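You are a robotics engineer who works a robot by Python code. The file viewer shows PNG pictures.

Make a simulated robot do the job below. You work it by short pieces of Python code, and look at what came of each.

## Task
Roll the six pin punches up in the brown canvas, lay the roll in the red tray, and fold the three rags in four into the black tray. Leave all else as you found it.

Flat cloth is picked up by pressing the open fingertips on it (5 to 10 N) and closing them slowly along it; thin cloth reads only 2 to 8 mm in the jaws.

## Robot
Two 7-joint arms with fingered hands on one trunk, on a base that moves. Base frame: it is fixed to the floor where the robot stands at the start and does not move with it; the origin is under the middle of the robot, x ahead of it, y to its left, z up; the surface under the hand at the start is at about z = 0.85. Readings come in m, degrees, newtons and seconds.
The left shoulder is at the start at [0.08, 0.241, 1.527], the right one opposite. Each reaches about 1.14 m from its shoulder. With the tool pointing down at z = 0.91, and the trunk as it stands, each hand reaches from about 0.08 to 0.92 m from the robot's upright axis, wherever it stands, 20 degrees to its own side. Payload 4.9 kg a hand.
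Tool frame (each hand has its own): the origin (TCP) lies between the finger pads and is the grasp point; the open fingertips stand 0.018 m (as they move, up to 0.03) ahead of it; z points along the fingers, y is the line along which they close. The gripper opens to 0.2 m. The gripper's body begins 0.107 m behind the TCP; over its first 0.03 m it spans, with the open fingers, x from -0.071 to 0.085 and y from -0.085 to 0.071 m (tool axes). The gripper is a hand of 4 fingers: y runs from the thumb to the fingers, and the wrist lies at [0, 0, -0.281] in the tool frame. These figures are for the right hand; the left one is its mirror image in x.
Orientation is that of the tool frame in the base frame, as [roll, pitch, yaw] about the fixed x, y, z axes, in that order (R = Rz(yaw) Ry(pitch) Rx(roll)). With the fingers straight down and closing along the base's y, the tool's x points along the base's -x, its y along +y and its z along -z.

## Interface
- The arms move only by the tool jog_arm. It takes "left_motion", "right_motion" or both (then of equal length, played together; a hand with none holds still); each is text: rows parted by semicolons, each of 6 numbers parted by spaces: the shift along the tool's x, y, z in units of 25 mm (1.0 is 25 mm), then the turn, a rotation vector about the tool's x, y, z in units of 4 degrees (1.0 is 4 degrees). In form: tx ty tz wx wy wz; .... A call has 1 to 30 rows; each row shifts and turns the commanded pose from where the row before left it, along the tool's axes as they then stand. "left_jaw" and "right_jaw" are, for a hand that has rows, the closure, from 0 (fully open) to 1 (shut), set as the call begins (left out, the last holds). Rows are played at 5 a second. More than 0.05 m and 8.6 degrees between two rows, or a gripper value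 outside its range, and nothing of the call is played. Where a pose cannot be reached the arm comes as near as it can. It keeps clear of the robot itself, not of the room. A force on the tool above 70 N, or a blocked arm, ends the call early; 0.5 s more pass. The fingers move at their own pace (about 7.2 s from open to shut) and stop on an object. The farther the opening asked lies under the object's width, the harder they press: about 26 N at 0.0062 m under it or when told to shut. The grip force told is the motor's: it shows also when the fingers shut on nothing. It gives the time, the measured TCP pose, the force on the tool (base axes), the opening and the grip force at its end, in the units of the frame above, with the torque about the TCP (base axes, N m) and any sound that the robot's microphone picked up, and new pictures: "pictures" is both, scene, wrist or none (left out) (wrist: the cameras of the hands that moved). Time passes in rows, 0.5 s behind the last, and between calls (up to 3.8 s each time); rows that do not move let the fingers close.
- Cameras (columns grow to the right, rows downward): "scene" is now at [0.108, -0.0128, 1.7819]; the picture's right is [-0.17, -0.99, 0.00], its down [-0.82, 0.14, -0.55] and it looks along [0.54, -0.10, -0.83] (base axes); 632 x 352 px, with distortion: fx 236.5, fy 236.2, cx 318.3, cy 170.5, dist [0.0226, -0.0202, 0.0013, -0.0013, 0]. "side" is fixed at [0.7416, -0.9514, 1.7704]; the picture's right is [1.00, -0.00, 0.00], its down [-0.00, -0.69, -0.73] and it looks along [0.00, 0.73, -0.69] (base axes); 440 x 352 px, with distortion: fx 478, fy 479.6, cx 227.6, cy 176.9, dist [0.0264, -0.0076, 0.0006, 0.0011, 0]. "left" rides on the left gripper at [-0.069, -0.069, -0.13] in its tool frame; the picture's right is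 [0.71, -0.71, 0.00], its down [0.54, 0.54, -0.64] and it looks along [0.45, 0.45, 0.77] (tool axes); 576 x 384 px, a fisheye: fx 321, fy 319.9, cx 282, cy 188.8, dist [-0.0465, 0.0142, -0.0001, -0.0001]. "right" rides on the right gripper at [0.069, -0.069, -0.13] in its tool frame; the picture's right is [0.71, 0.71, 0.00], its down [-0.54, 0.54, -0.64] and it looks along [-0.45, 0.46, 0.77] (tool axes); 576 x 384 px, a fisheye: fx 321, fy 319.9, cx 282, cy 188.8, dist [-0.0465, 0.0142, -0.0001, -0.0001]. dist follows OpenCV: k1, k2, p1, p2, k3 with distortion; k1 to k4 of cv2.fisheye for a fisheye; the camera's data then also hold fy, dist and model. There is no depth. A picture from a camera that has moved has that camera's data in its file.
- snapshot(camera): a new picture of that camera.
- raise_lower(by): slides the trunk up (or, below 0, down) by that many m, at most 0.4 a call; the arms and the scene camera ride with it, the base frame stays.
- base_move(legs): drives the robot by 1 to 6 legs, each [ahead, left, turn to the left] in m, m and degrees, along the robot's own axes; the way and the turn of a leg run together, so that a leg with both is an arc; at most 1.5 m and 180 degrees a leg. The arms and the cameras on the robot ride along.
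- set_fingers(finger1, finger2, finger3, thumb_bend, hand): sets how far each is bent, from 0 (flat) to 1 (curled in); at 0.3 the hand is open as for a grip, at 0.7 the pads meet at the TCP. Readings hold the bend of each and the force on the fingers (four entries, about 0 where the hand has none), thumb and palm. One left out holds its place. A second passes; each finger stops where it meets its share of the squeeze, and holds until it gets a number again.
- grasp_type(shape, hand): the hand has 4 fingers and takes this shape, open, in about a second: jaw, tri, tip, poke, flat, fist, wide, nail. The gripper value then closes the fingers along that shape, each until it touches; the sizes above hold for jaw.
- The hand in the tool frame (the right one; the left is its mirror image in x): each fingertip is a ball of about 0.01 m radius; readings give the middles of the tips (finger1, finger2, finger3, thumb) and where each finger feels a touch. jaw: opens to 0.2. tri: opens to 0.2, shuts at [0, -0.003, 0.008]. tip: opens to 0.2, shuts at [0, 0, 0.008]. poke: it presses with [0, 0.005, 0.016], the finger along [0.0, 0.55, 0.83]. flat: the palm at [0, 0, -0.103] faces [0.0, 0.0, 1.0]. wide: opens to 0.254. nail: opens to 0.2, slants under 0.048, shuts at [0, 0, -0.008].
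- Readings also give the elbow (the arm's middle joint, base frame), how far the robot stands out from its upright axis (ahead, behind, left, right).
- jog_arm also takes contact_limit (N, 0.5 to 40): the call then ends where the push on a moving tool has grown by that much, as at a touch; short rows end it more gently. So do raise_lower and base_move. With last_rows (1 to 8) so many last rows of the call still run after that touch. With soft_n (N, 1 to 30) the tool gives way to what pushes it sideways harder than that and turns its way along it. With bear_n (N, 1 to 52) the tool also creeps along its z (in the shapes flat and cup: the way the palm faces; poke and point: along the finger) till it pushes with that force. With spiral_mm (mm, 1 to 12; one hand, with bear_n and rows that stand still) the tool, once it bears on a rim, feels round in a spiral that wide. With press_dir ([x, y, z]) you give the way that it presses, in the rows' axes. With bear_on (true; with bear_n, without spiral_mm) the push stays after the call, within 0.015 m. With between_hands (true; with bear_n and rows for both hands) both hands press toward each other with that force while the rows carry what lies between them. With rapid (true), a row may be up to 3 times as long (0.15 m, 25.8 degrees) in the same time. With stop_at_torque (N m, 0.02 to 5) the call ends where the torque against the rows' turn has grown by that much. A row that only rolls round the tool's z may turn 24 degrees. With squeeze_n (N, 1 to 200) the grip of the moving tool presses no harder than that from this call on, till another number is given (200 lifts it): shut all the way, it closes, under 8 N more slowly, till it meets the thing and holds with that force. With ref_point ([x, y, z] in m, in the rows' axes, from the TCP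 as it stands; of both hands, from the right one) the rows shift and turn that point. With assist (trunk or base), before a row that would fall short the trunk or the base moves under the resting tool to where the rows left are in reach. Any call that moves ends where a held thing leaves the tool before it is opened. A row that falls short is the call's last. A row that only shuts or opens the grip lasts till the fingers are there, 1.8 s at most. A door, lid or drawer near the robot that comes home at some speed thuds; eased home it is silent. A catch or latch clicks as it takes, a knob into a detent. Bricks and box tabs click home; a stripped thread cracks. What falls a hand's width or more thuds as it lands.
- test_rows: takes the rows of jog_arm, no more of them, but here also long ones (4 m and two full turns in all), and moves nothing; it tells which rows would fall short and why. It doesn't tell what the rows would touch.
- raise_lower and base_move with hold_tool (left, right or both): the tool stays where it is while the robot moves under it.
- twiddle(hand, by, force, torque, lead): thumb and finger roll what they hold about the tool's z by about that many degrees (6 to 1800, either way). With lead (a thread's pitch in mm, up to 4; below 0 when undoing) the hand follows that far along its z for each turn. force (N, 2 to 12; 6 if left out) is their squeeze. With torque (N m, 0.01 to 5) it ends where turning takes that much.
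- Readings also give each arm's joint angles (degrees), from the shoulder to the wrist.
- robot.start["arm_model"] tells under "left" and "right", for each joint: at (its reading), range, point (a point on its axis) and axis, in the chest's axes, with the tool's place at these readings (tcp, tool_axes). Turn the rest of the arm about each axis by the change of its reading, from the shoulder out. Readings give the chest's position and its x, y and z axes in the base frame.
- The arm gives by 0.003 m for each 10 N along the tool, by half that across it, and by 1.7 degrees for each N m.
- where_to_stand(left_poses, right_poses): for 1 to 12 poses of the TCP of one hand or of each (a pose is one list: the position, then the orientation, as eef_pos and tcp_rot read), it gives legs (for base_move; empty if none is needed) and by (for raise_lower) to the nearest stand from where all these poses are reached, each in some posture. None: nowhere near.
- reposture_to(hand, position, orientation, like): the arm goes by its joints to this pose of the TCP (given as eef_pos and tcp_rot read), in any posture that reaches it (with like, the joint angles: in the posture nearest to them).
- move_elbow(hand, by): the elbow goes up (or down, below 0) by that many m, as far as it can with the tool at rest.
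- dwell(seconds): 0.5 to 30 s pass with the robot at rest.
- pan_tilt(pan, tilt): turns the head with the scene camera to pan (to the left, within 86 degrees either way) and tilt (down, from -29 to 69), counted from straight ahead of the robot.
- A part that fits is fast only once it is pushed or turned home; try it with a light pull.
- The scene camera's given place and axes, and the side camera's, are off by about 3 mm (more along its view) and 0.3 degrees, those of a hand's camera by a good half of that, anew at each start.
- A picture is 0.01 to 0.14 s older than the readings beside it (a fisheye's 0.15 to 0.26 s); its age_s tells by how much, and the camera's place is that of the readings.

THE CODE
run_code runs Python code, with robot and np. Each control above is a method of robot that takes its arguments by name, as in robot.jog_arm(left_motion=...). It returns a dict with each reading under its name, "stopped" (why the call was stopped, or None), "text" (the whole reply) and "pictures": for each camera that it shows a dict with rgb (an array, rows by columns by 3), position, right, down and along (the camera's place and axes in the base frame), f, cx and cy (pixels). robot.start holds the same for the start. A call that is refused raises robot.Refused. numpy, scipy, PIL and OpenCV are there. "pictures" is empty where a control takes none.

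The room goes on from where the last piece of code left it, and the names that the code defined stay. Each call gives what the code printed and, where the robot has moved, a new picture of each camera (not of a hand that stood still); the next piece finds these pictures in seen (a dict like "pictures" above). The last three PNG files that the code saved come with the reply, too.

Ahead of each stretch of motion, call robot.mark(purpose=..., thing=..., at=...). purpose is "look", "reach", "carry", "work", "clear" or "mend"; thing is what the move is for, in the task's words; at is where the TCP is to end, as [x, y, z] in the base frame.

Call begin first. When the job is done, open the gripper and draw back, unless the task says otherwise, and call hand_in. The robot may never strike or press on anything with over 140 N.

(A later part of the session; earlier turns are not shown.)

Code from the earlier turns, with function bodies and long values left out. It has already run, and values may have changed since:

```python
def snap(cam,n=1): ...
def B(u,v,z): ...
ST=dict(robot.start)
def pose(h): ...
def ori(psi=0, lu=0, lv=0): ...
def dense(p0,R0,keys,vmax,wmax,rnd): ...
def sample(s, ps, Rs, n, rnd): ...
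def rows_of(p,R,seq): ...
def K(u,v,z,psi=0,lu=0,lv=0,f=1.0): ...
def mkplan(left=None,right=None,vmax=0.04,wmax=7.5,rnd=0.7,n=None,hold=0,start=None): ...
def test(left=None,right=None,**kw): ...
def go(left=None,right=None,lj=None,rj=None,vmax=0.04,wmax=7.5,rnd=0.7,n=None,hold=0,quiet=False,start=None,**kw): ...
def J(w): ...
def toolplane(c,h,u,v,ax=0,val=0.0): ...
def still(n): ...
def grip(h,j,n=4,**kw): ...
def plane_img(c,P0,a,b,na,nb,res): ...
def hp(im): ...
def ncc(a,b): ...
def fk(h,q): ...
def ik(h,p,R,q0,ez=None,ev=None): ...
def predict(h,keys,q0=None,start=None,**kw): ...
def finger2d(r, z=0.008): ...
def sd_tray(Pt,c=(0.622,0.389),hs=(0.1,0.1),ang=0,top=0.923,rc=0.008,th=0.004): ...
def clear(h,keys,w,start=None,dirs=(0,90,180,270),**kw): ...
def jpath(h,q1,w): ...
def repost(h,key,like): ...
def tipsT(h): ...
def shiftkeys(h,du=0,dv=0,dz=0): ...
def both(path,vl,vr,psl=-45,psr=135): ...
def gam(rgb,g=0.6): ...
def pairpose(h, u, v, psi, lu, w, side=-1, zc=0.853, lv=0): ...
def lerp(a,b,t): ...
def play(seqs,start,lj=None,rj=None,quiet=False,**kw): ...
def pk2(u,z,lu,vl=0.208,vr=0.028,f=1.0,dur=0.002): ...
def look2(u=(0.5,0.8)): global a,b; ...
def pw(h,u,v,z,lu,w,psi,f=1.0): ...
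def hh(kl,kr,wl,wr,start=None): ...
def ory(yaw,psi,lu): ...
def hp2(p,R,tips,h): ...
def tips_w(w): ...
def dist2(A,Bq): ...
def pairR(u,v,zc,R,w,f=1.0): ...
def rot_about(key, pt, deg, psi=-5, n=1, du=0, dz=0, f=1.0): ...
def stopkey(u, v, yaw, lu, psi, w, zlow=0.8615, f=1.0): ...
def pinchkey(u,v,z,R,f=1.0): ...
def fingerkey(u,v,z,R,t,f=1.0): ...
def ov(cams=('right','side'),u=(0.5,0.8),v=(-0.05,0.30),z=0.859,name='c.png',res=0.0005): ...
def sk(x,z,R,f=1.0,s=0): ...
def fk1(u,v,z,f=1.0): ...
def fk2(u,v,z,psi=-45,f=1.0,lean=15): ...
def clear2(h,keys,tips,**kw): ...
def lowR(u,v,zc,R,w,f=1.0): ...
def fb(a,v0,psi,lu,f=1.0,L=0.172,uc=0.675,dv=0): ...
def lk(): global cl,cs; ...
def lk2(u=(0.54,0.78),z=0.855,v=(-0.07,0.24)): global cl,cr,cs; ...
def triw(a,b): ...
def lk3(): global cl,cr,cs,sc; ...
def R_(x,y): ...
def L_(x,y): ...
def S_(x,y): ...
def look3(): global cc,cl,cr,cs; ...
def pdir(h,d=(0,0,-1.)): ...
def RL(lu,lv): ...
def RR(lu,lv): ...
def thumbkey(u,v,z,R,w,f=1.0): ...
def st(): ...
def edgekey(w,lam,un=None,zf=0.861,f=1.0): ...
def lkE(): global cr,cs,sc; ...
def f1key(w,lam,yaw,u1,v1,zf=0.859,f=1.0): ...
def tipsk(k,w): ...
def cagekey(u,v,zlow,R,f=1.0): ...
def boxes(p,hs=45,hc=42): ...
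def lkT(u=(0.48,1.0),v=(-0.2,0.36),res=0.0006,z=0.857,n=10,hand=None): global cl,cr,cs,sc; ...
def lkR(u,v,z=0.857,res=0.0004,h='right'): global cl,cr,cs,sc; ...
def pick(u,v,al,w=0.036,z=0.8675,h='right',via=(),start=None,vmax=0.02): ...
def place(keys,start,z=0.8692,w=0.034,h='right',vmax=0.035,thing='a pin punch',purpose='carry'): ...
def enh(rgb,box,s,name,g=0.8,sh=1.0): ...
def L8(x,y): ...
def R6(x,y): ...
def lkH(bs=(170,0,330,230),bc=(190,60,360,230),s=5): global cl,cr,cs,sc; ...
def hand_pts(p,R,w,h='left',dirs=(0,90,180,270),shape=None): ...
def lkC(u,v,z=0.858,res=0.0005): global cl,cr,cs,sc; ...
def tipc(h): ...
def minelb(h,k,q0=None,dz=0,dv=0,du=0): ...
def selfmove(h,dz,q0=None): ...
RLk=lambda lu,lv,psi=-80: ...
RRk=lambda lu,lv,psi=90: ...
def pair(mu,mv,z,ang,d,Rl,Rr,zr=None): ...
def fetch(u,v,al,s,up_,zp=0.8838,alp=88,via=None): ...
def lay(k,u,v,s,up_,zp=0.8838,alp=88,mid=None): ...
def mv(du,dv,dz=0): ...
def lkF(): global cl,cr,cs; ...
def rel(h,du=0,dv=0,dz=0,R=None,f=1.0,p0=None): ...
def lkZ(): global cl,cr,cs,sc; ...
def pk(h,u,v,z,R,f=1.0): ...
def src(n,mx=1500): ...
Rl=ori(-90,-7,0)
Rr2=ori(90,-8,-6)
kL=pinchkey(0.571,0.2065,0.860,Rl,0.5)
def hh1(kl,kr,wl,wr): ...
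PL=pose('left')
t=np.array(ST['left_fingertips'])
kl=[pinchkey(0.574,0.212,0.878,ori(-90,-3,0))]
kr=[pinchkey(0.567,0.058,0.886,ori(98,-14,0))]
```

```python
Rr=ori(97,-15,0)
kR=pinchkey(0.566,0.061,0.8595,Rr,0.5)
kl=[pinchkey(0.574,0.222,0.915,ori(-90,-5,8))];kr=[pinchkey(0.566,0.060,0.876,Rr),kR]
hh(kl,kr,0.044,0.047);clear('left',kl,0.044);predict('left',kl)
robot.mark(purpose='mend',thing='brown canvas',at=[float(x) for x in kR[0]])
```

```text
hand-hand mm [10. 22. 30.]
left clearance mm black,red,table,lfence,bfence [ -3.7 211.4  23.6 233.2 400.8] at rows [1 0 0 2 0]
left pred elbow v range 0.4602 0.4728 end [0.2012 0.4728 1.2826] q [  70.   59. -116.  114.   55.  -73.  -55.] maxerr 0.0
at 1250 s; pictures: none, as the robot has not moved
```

```python
hh(None,kr,0.0,0.047)
go(right=kr,rj=J(0.047),vmax=0.012,hold=1,quiet=True)
print(np.round(tipsT('right'),4),ST['right_mean force'])
r=grip('right',1.0,10,bear_n=8,press_dir=pdir('right'))
t=np.array(ST['right_fingertips']);print('gap',np.linalg.norm(t[1]-t[3]))
cr=snap('right',6);_=enh(cr['rgb'],(150,30,450,270),3.5,'a.png',0.7,0.8)
```

```text
hand-hand mm [12. 13. 15.]
[[0.4198 0.0445 0.8452]
 [0.561  0.0935 0.8628]
 [0.6991 0.0809 0.9196]
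 [0.5686 0.0289 0.8633]] [1.39, -1.95, -2.0]
t 1256.1 stopped None
right uvz [0.563  0.062  0.8717] psi,lu,lv [ 97.2 -14.9  -0.1] F [1.1, 1.5, 8.1] w 0.0 grip 25.7 ff [0.0, 3.7, 0.1, 0.1, 3.2, 0.1] 
    elbow [ 0.6927 -0.2492  1.332 ] q [6.9, 67.0, -123.8, 103.7, 44.6, -75.9, 35.9]
   tips [[0.1162, 0.0, 0.007], [-0.0021, 0.0114, 0.0098], [-0.1156, 0.0002, 0.0048], [0.0001, -0.0065, 0.0103]]
gap 0.018041618552668715
at 1256 s; pictures: scene, right, side, a.png
```

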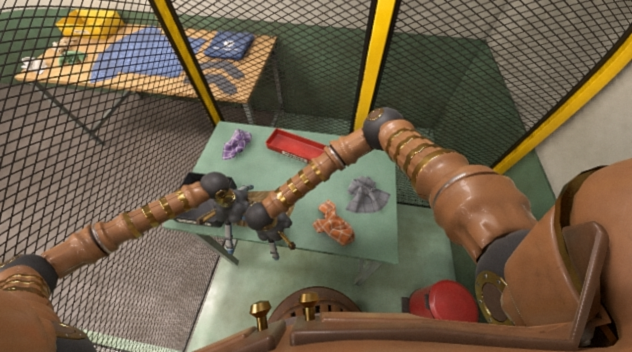

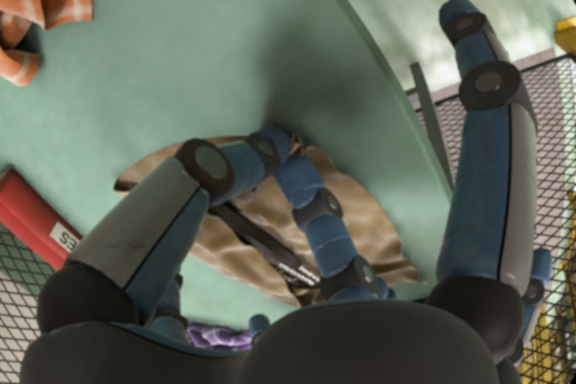

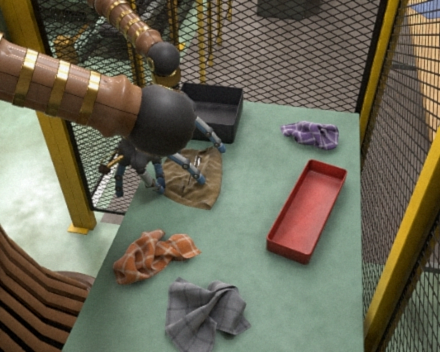

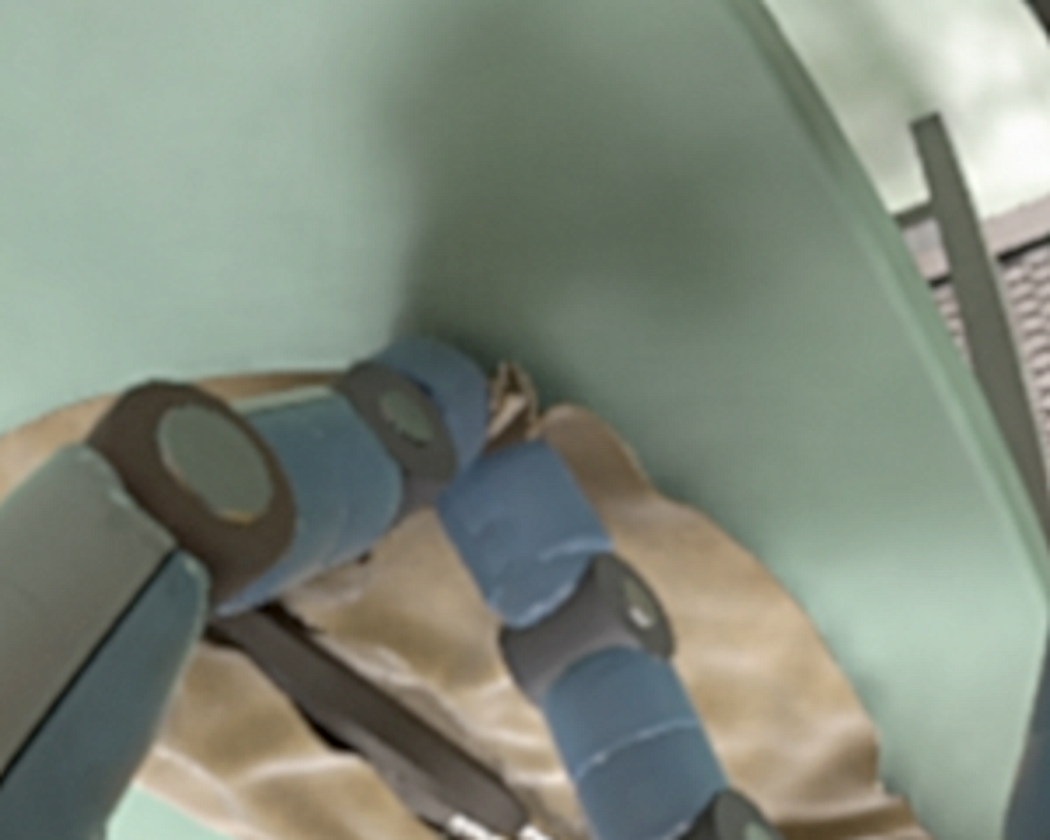

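```python
Rr2=ori(92,-12,-32)
kr=[pinchkey(0.567,0.064,0.872,ori(95,-14,-12)),pinchkey(0.570,0.066,0.876,Rr2)]
Rl=ori(-90,-9,0)
kl=[pinchkey(0.572,0.208,0.880,Rl,0.1),pinchkey(0.570,0.197,0.882,Rl)]
hh(kl,kr,0.047,0.0);clear('left',kl[1:],0.047,start={'left':kl[1][:2]});clear('right',kr,0.0);predict('left',kl);predict('right',kr)
robot.mark(purpose='reach',thing='brown canvas',at=[float(x) for x in B(0.570,0.197,0.868)])
go(left=kl,right=kr,vmax=0.012,wmax=5,quiet=True)
grip('left',J(0.047),6)
lkZ()
```

```text
hand-hand mm [12. 11. 10. 11. 12. 15. 18. 21. 20. 16.]
left clearance mm black,red,table,lfence,bfence [ 12.2 214.9  18.4 277.  408.6] at rows [0 1 0 0 1]
right clearance mm black,red,table,lfence,bfence [158.2 178.1 -25.7 434.2 411.1] at rows [0 6 0 0 6]
left pred elbow v range 0.4546 0.4571 end [0.213  0.4546 1.2595] q [  68.   56. -122.  116.   39.  -75.  -45.] maxerr 0.0
right pred elbow v range -0.4232 -0.2591 end [ 0.6775 -0.4232  1.2919] q [  32.   62. -133.  114.    9.  -51.   46.] maxerr 0.0
t 1262.3 stopped None
left uvz [0.569  0.1965 0.8894] psi,lu,lv [-90.2  -8.8   0. ] F [0.1, -0.7, -0.3] w 0.0472 grip 0.1 ff [0.0, 0.1, 0.1, 0.0, 0.1, 0.0] 
    elbow [0.2124 0.4533 1.262 ] q [68.3, 56.3, -122.8, 116.5, 38.5, -74.7, -44.8]
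   tips [[-0.1466, -0.0009, -0.0131], [0.0002, 0.0337, 0.0078], [0.1461, 0.0001, -0.0125], [0.0002, -0.0328, 0.0079]]
left tipgap 0.0665 F [0.18, -0.6, -0.32] grip 0.1
right tipgap 0.0187 F [1.34, -0.78, -2.81] grip 11.8
at 1262 s; pictures: scene, right, left, side, a.png, b.png, c.png
```

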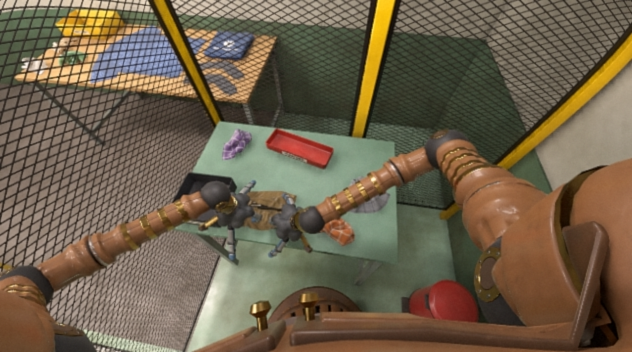

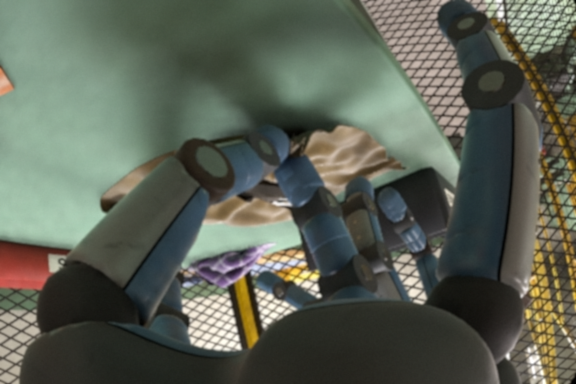

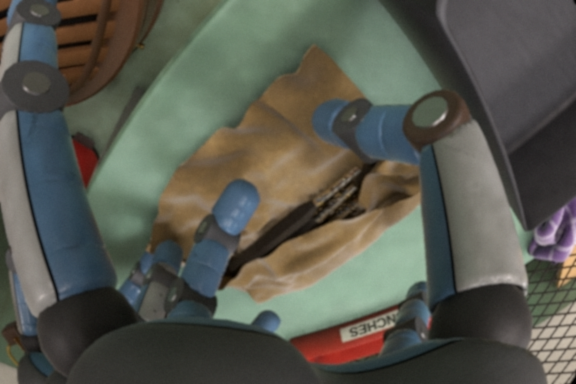

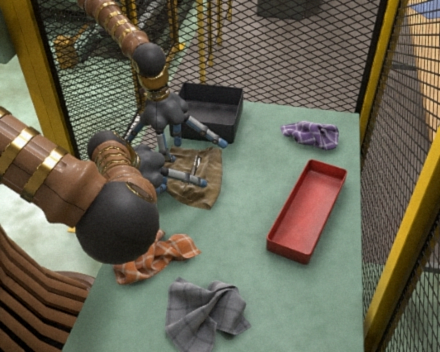

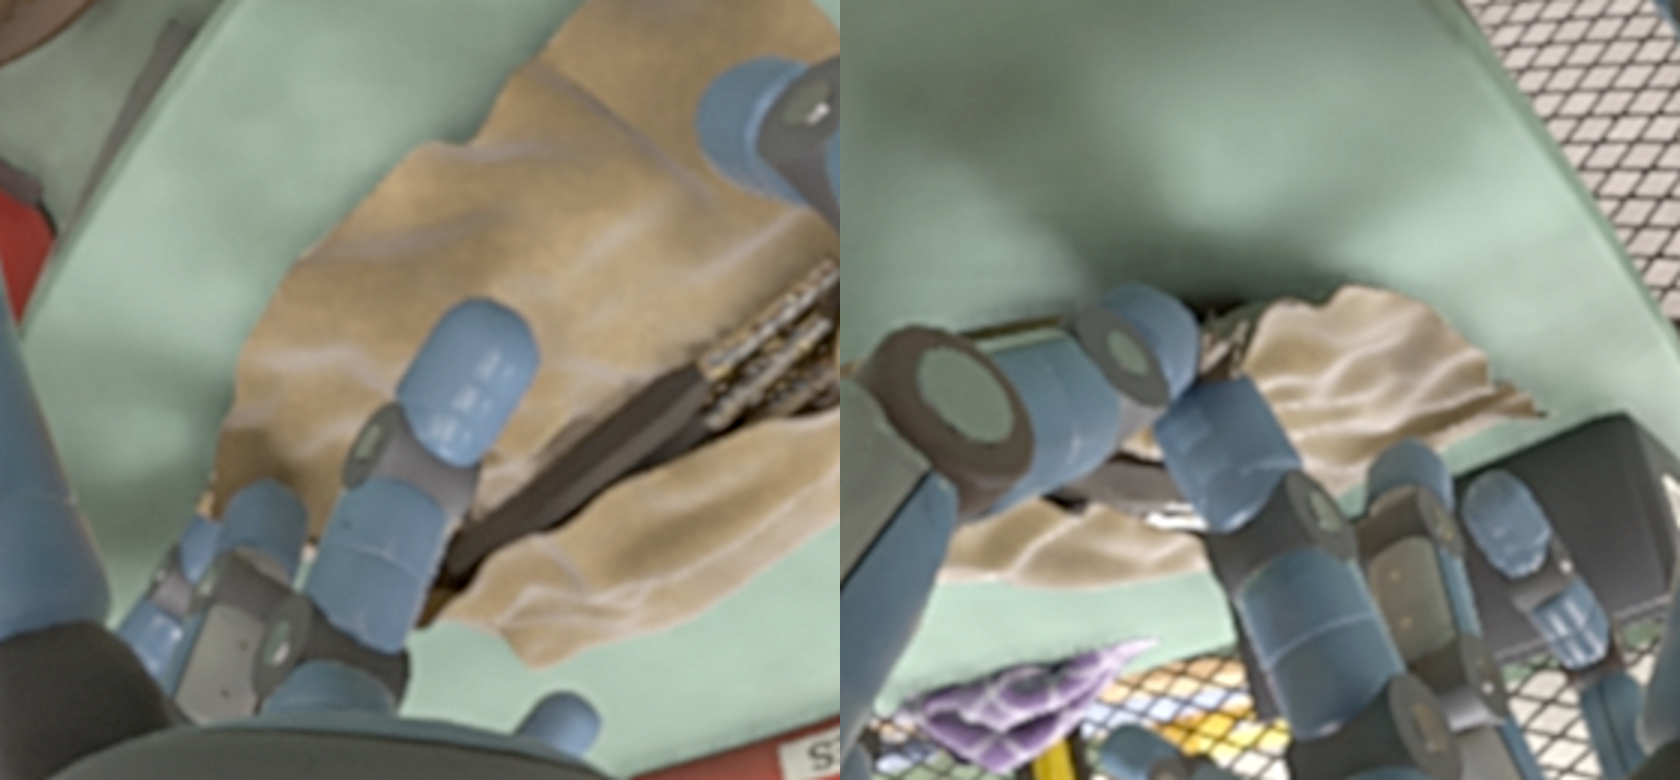

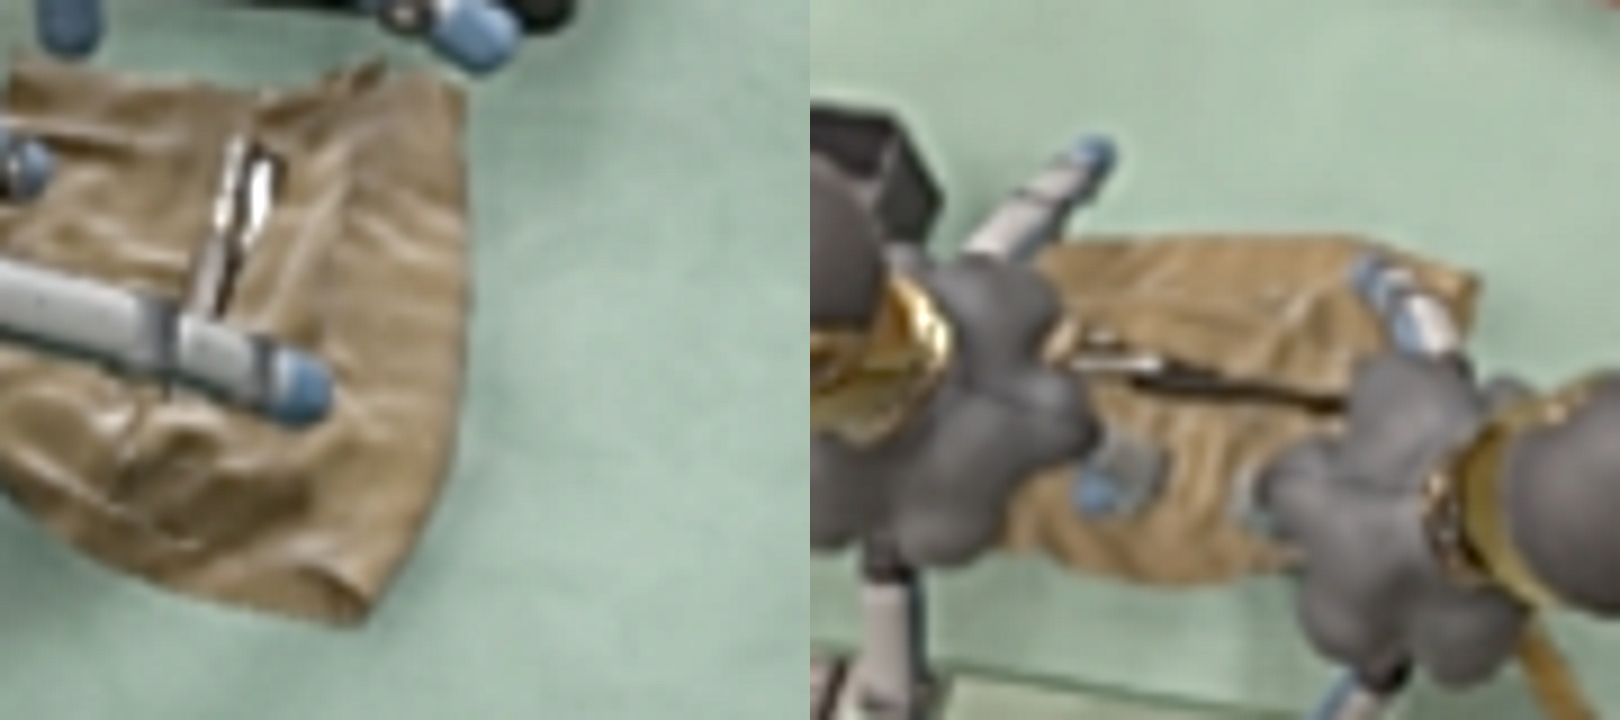

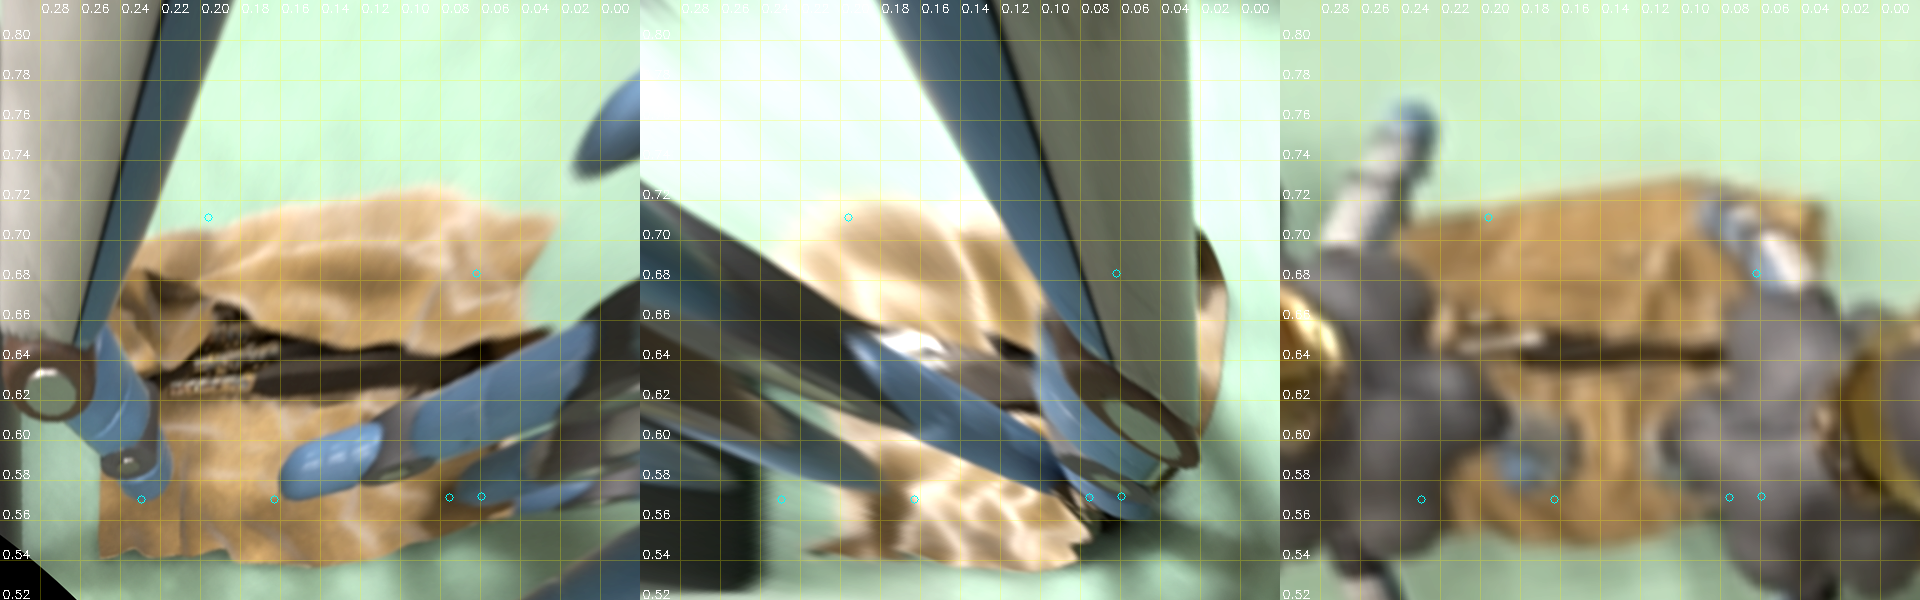

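```python
kL=pinchkey(0.564,0.198,0.8595,Rl,0.5)
hh([kL],None,0.047,0.0);clear('left',[kL],0.047);predict('left',[kL])
go(left=[kL],vmax=0.012,hold=1,quiet=True)
print(np.round(tipsT('left'),4),ST['left_wrist_force'])
r=grip('left',1.0,10,bear_n=8,press_dir=pdir('left'))
t=np.array(ST['left_fingertips']);print('gap',np.linalg.norm(t[1]-t[3]))
lkZ()
```

```text
hand-hand mm [17. 20. 21.]
left clearance mm black,red,table,lfence,bfence [  7.4 215.1  -4.1 276.  409.9] at rows [2 0 2 2 0]
left pred elbow v range 0.4495 0.4526 end [0.2075 0.4495 1.2539] q [  69.   55. -125.  114.   37.  -72.  -45.] maxerr 0.0
[[0.4161 0.199  0.8598]
 [0.5656 0.1647 0.8611]
 [0.7054 0.1969 0.9045]
 [0.5645 0.2303 0.8617]] [0.4, -2.2, 6.9]
t 1268.5 stopped None
left uvz [0.5629 0.1969 0.8708] psi,lu,lv [-90.2  -8.9   0.2] F [0.5, -2.4, 7.7] w 0.0 grip 25.5 ff [0.1, 5.3, 0.0, 0.0, 1.8, 0.0] 
    elbow [0.2067 0.4512 1.257 ] q [69.1, 55.6, -124.7, 114.9, 37.3, -72.6, -45.1]
   tips [[-0.1145, 0.0002, 0.0066], [0.0015, 0.011, 0.0088], [0.1157, 0.0001, 0.0059], [0.0008, -0.0078, 0.0096]]
gap 0.01883002920868685
left tipgap 0.0188 F [0.38, -2.29, 7.97] grip 25.5
right tipgap 0.0187 F [0.99, -0.33, -2.79] grip 11.5
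at 1269 s; pictures: scene, left, side, a.png, b.png, c.png
```

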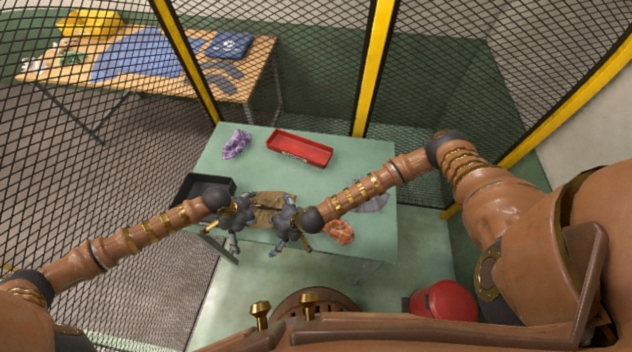

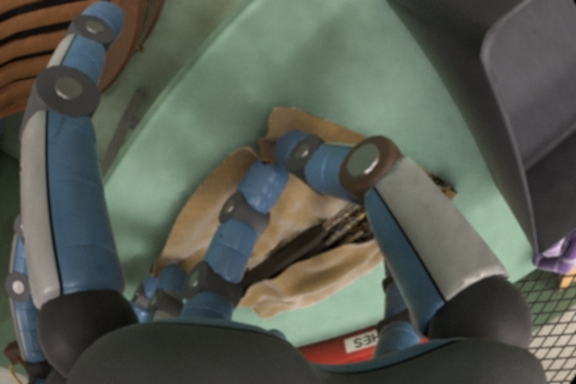

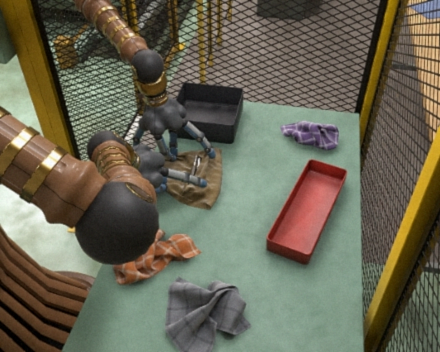

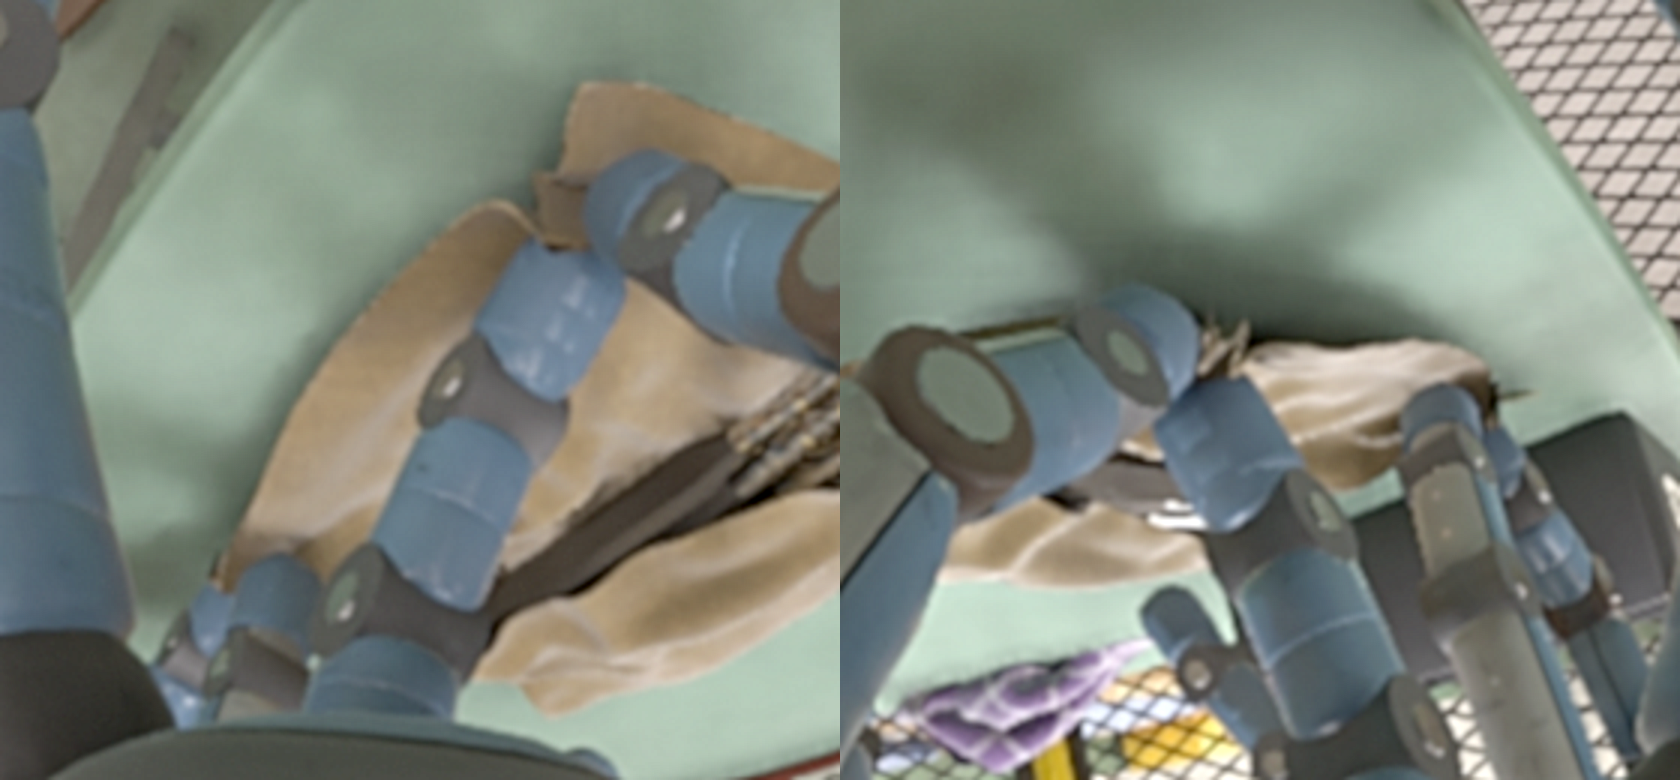

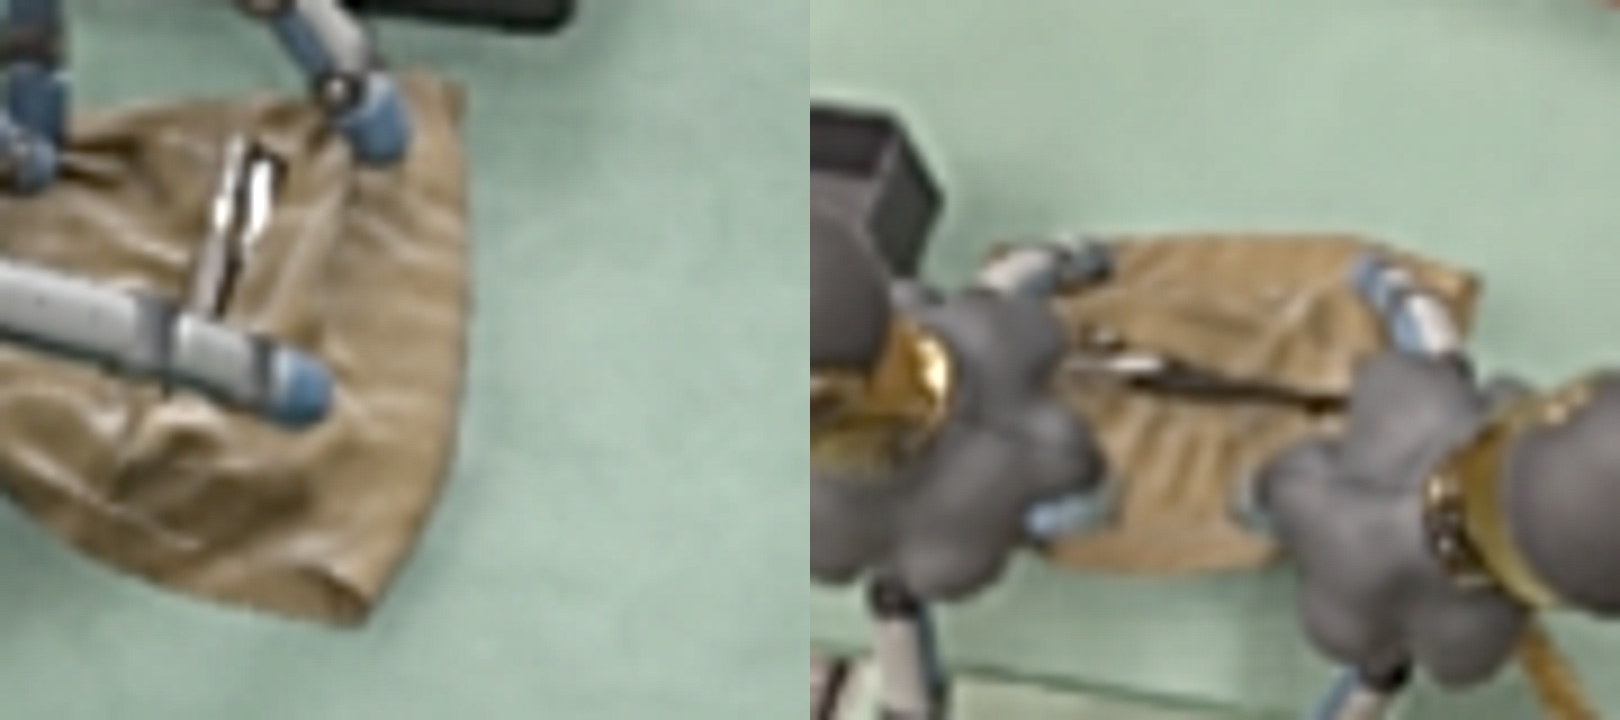

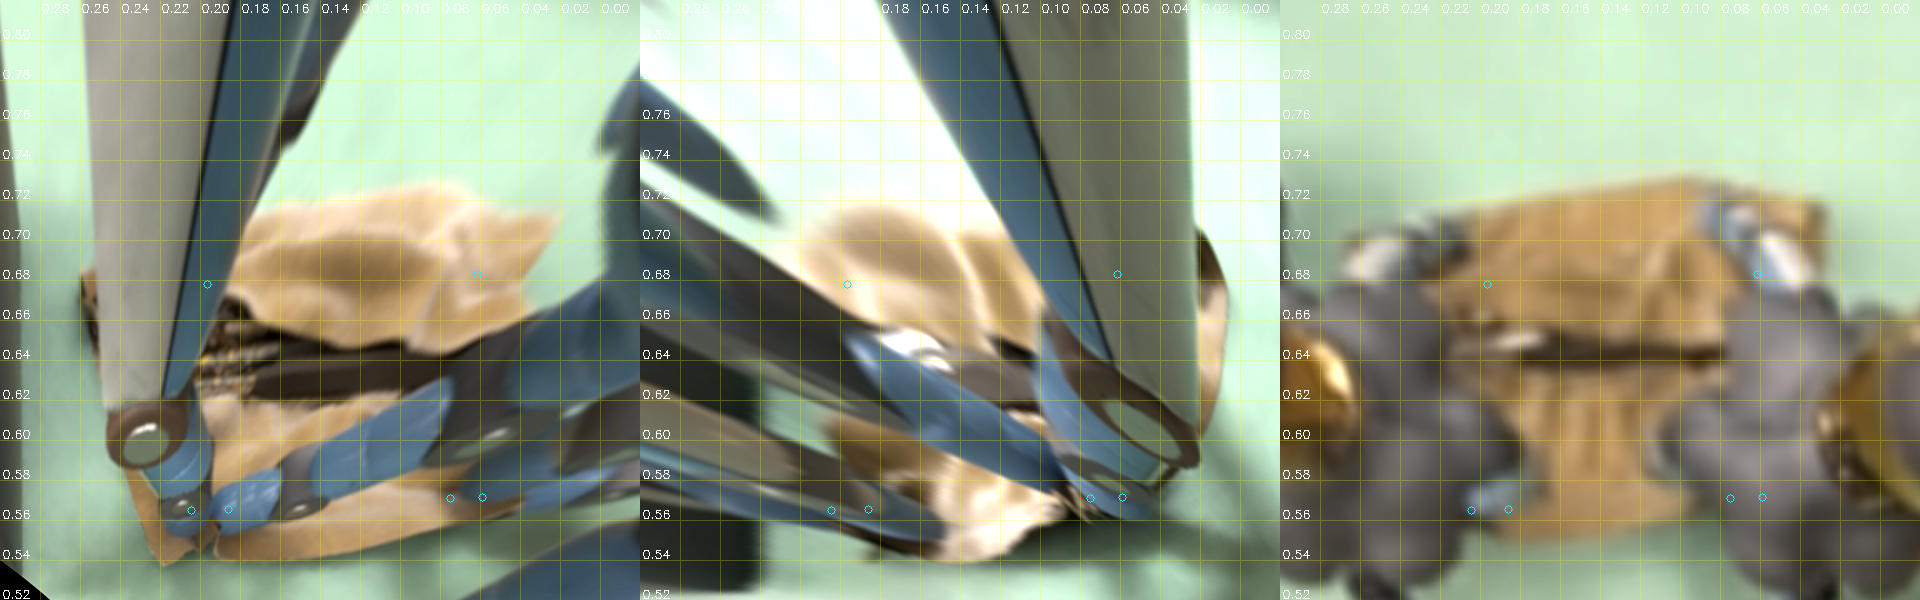

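```python
print(tipc('left'),tipc('right'))
kl=[pk('left',0.569,0.198,0.878,ori(-90,-8,0)),pk('left',0.586,0.199,0.902,ori(-90,-5,0)),pk('left',0.615,0.200,0.917,ori(-90,-2,0))]
kr=[pk('right',0.574,0.067,0.883,ori(92,-10,-31)),pk('right',0.590,0.066,0.903,ori(91,-6,-30)),pk('right',0.617,0.065,0.915,ori(90,-2,-29))]
hh(kl,kr,0.0,0.0);clear('left',kl,0.0);predict('left',kl)
robot.mark(purpose='work',thing='brown canvas',at=[float(x) for x in kl[-1][0]])
go(left=kl,right=kr,vmax=0.009,wmax=4,hold=2)
lkZ()
```

```text
[0.5654 0.1953 0.8619] [0.5714 0.0671 0.8737]
hand-hand mm [29. 30. 31. 31.]
left clearance mm black,red,table,lfence,bfence [ 19.8 174.7  -3.2 272.4 360.5] at rows [0 3 0 3 3]
left pred elbow v range 0.4499 0.454 end [0.2795 0.4499 1.2805] q [  58.   58. -112.  110.   51.  -82.  -48.] maxerr 0.0
t 1271.6 stopped None
left uvz [0.6132 0.2022 0.9231] psi,lu,lv [-89.7  -2.3  -0.2] F [-0.6, -3.3, -0.7] w 0.0 grip 25.7 ff [0.0, 0.0, 0.1, 0.1, 0.1, 0.1] 
    elbow [0.2749 0.4504 1.278 ] q [59.0, 58.0, -112.4, 110.8, 50.2, -81.9, -47.0]
right uvz [0.6162 0.0596 0.9224] psi,lu,lv [ 89.8  -2.2 -29.1] F [0.3, 1.3, -2.5] w 0.0 grip 26.2 ff [0.1, 0.0, 0.0, 0.0, 0.0, 0.0] 
    elbow [ 0.7262 -0.4108  1.385 ] q [29.1, 74.7, -130.4, 112.9, 32.6, -38.5, 42.1]
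    err left [-0.0003  0.0006 -0.0031] 0.47 rows 13
    err right [ 0.0005  0.0007 -0.0004] 0.24 rows 13
    ["left joints allow a turn about the tool's z of: [150.0, -270.0]", "right joints allow a turn about the tool's z of: [210.0, -260.0]", 'stops so far: 1']
left tipgap 0.0188 F [-0.48, -3.31, -0.71] grip 25.7
right tipgap 0.0177 F [0.38, 1.23, -2.53] grip 26.2
at 1272 s; pictures: scene, right, left, side, a.png, b.png, c.png
```

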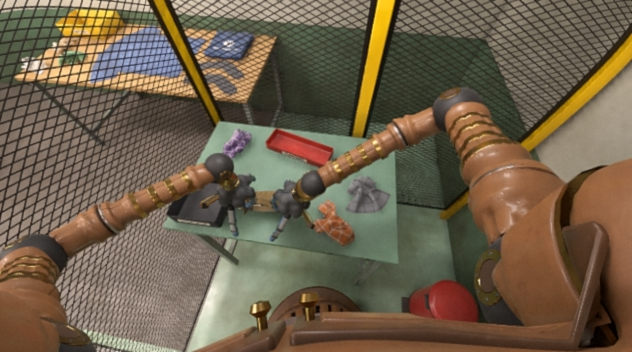

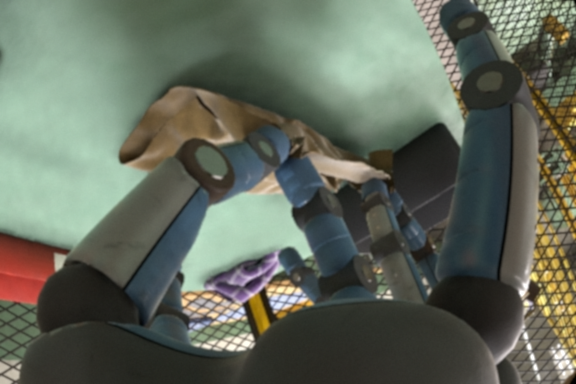

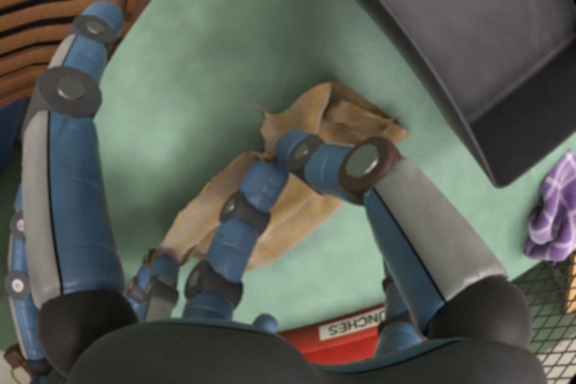

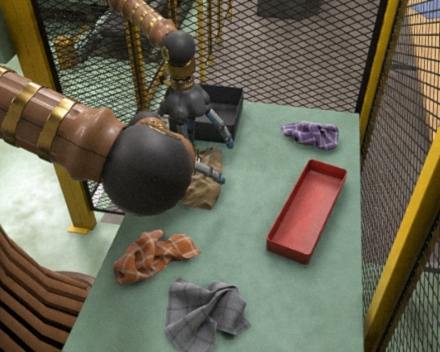

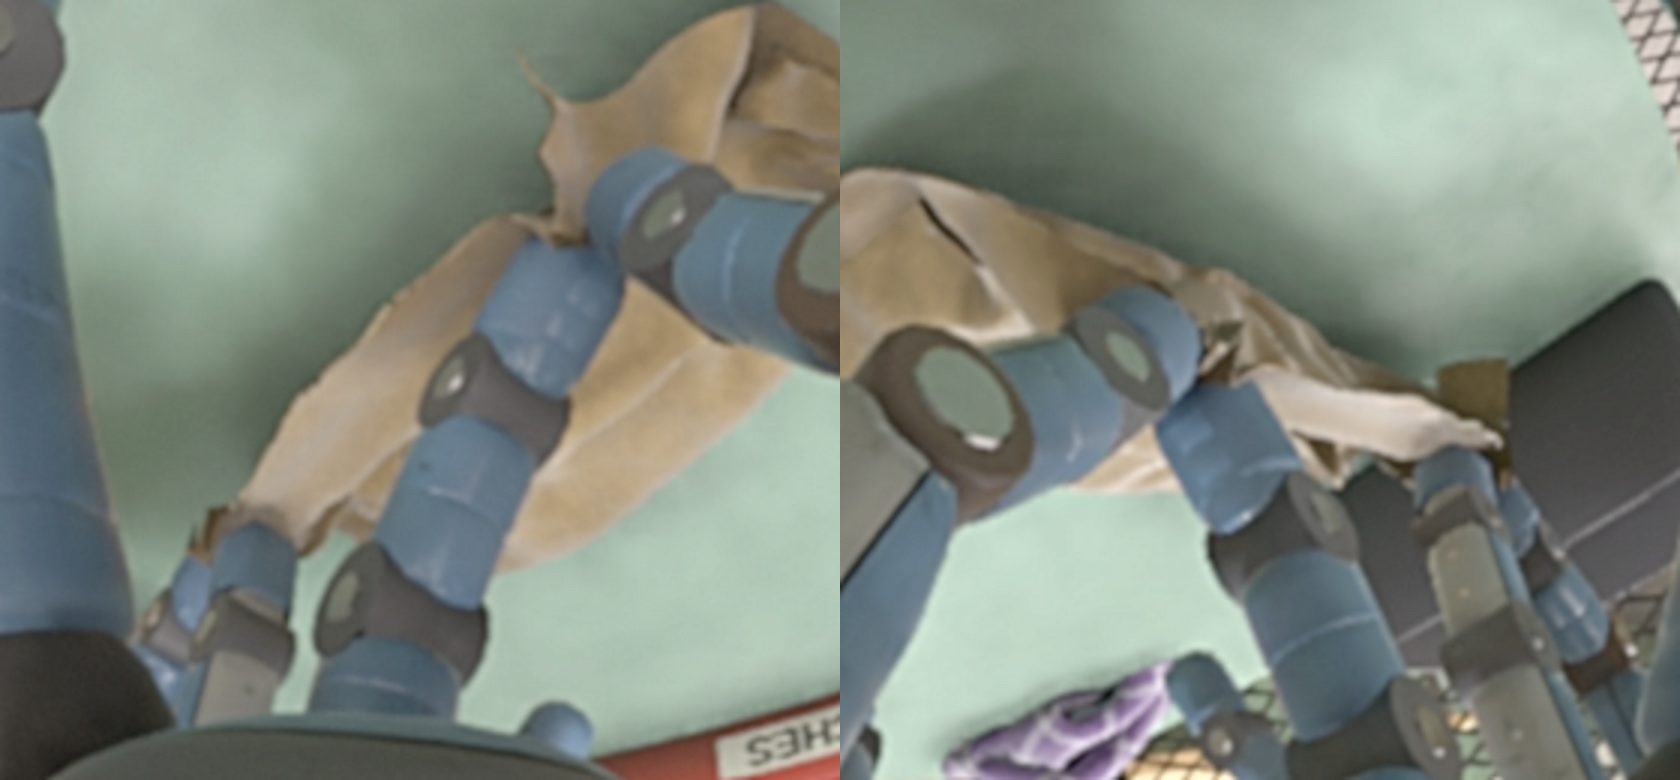

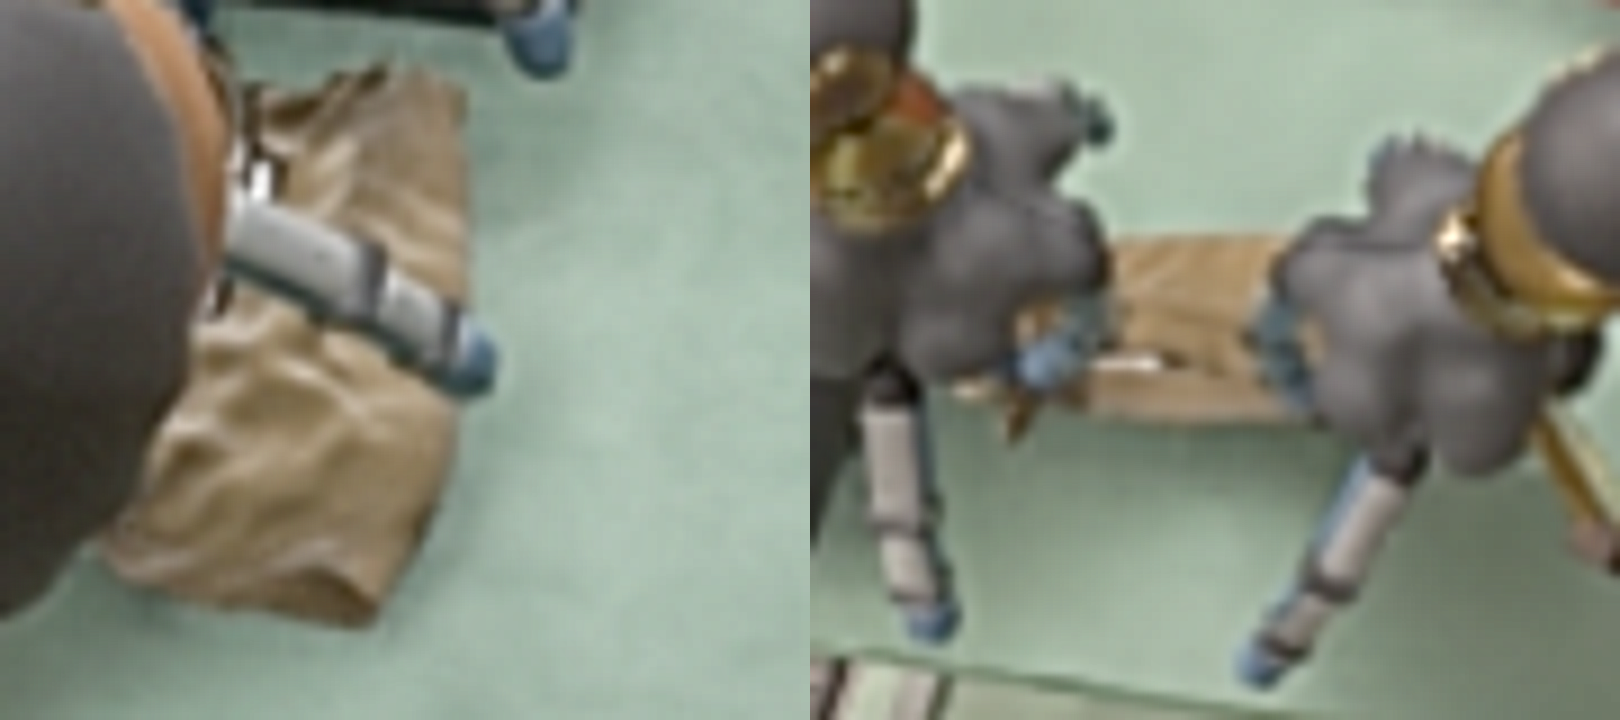

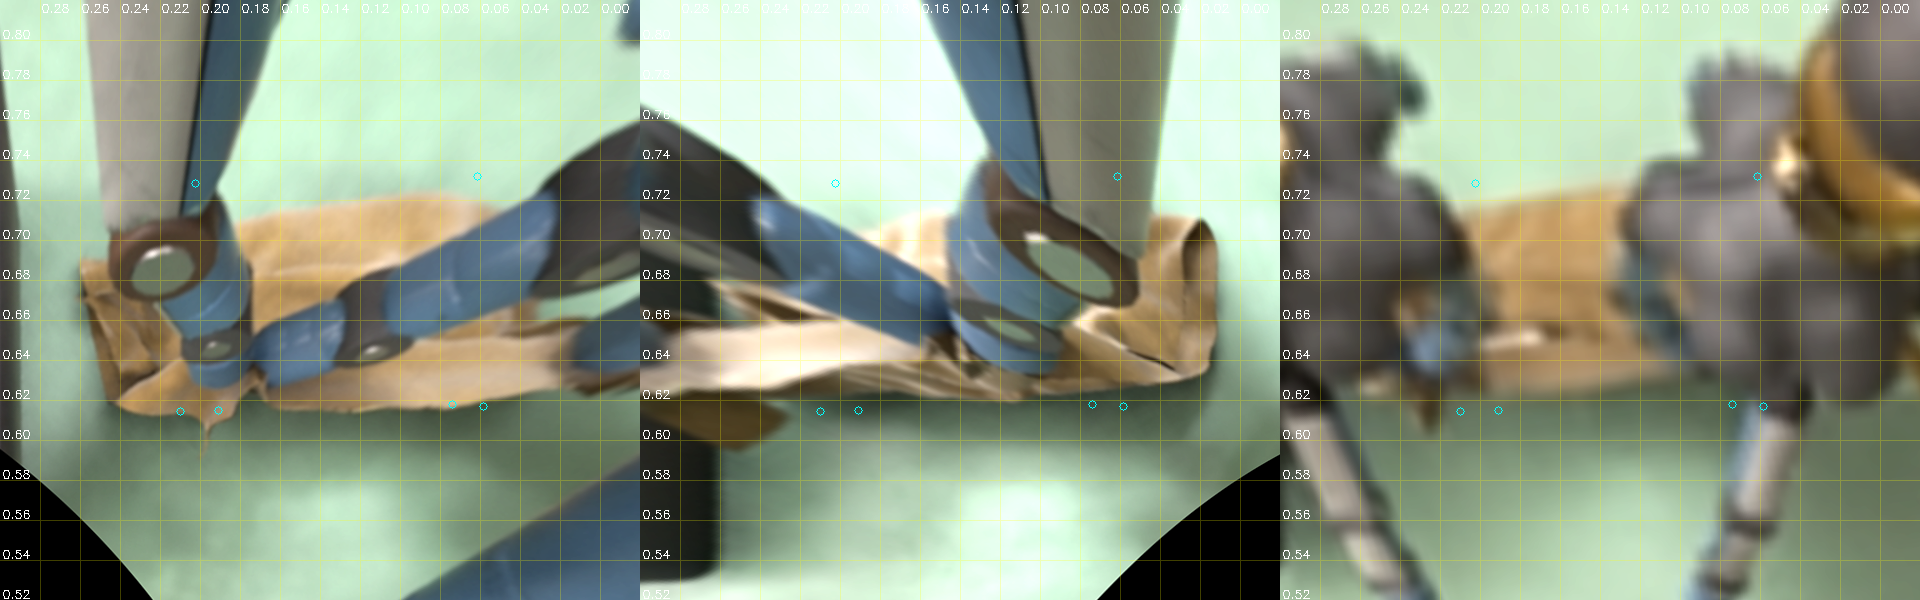

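```python
kl=[pk('left',0.642,0.200,0.912,ori(-90,3,0)),pk('left',0.662,0.201,0.896,ori(-90,6,0)),pk('left',0.673,0.202,0.880,ori(-90,7,0),0.7)]
kr=[pk('right',0.644,0.064,0.911,ori(90,3,-28)),pk('right',0.664,0.063,0.897,ori(90,6,-27)),pk('right',0.675,0.062,0.885,ori(90,8,-27),0.7)]
hh(kl,kr,0.0,0.0);clear('left',kl,0.0);clear('right',kr,0.0);predict('left',kl)
robot.mark(purpose='work',thing='brown canvas',at=[float(x) for x in kl[-1][0]])
go(left=kl,right=kr,vmax=0.008,wmax=4,hold=2)
lkZ()
```

```text
hand-hand mm [31. 32. 33. 34.]
left clearance mm black,red,table,lfence,bfence [ 16.5 109.8   6.1 270.4 300. ] at rows [3 3 3 3 3]
right clearance mm black,red,table,lfence,bfence [192.2  67.3   9.1 463.9 297.8] at rows [3 3 3 0 3]
left pred elbow v range 0.4068 0.4432 end [0.3623 0.4068 1.2772] q [  44.   57. -104.   90.   60.  -84.  -55.] maxerr 0.0
t 1274.5 stopped None
left uvz [0.6725 0.2017 0.8898] psi,lu,lv [-90.2   7.2   0.1] F [-1.7, -6.8, 1.1] w 0.0 grip 25.5 ff [0.1, 0.0, 0.1, 0.0, 0.1, 0.0] 
    elbow [0.3599 0.4079 1.277 ] q [44.7, 57.1, -104.6, 91.0, 60.1, -84.1, -54.7]
right uvz [0.6762 0.057  0.8934] psi,lu,lv [ 90.3   8.  -27.1] F [1.2, 5.2, -2.4] w 0.0 grip 26.5 ff [0.0, 0.0, 0.0, 0.0, 0.1, 0.1] 
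    elbow [ 0.7443 -0.3597  1.441 ] q [21.6, 82.5, -136.7, 97.6, 73.5, -17.5, 12.9]
    err left [-0.0005 -0.0019  0.0005] 0.29 rows 14
    err right [0.0008 0.0013 0.0005] 0.27 rows 14
    ["left joints allow a turn about the tool's z of: [120.0, -260.0]", "right joints allow a turn about the tool's z of: [210.0, -200.0]", 'stops so far: 1']
left tipgap 0.0188 F [-1.56, -6.61, 0.94] grip 25.5
right tipgap 0.0177 F [2.03, 5.28, -1.78] grip 26.5
at 1275 s; pictures: scene, right, left, side, a.png, b.png, c.png
```

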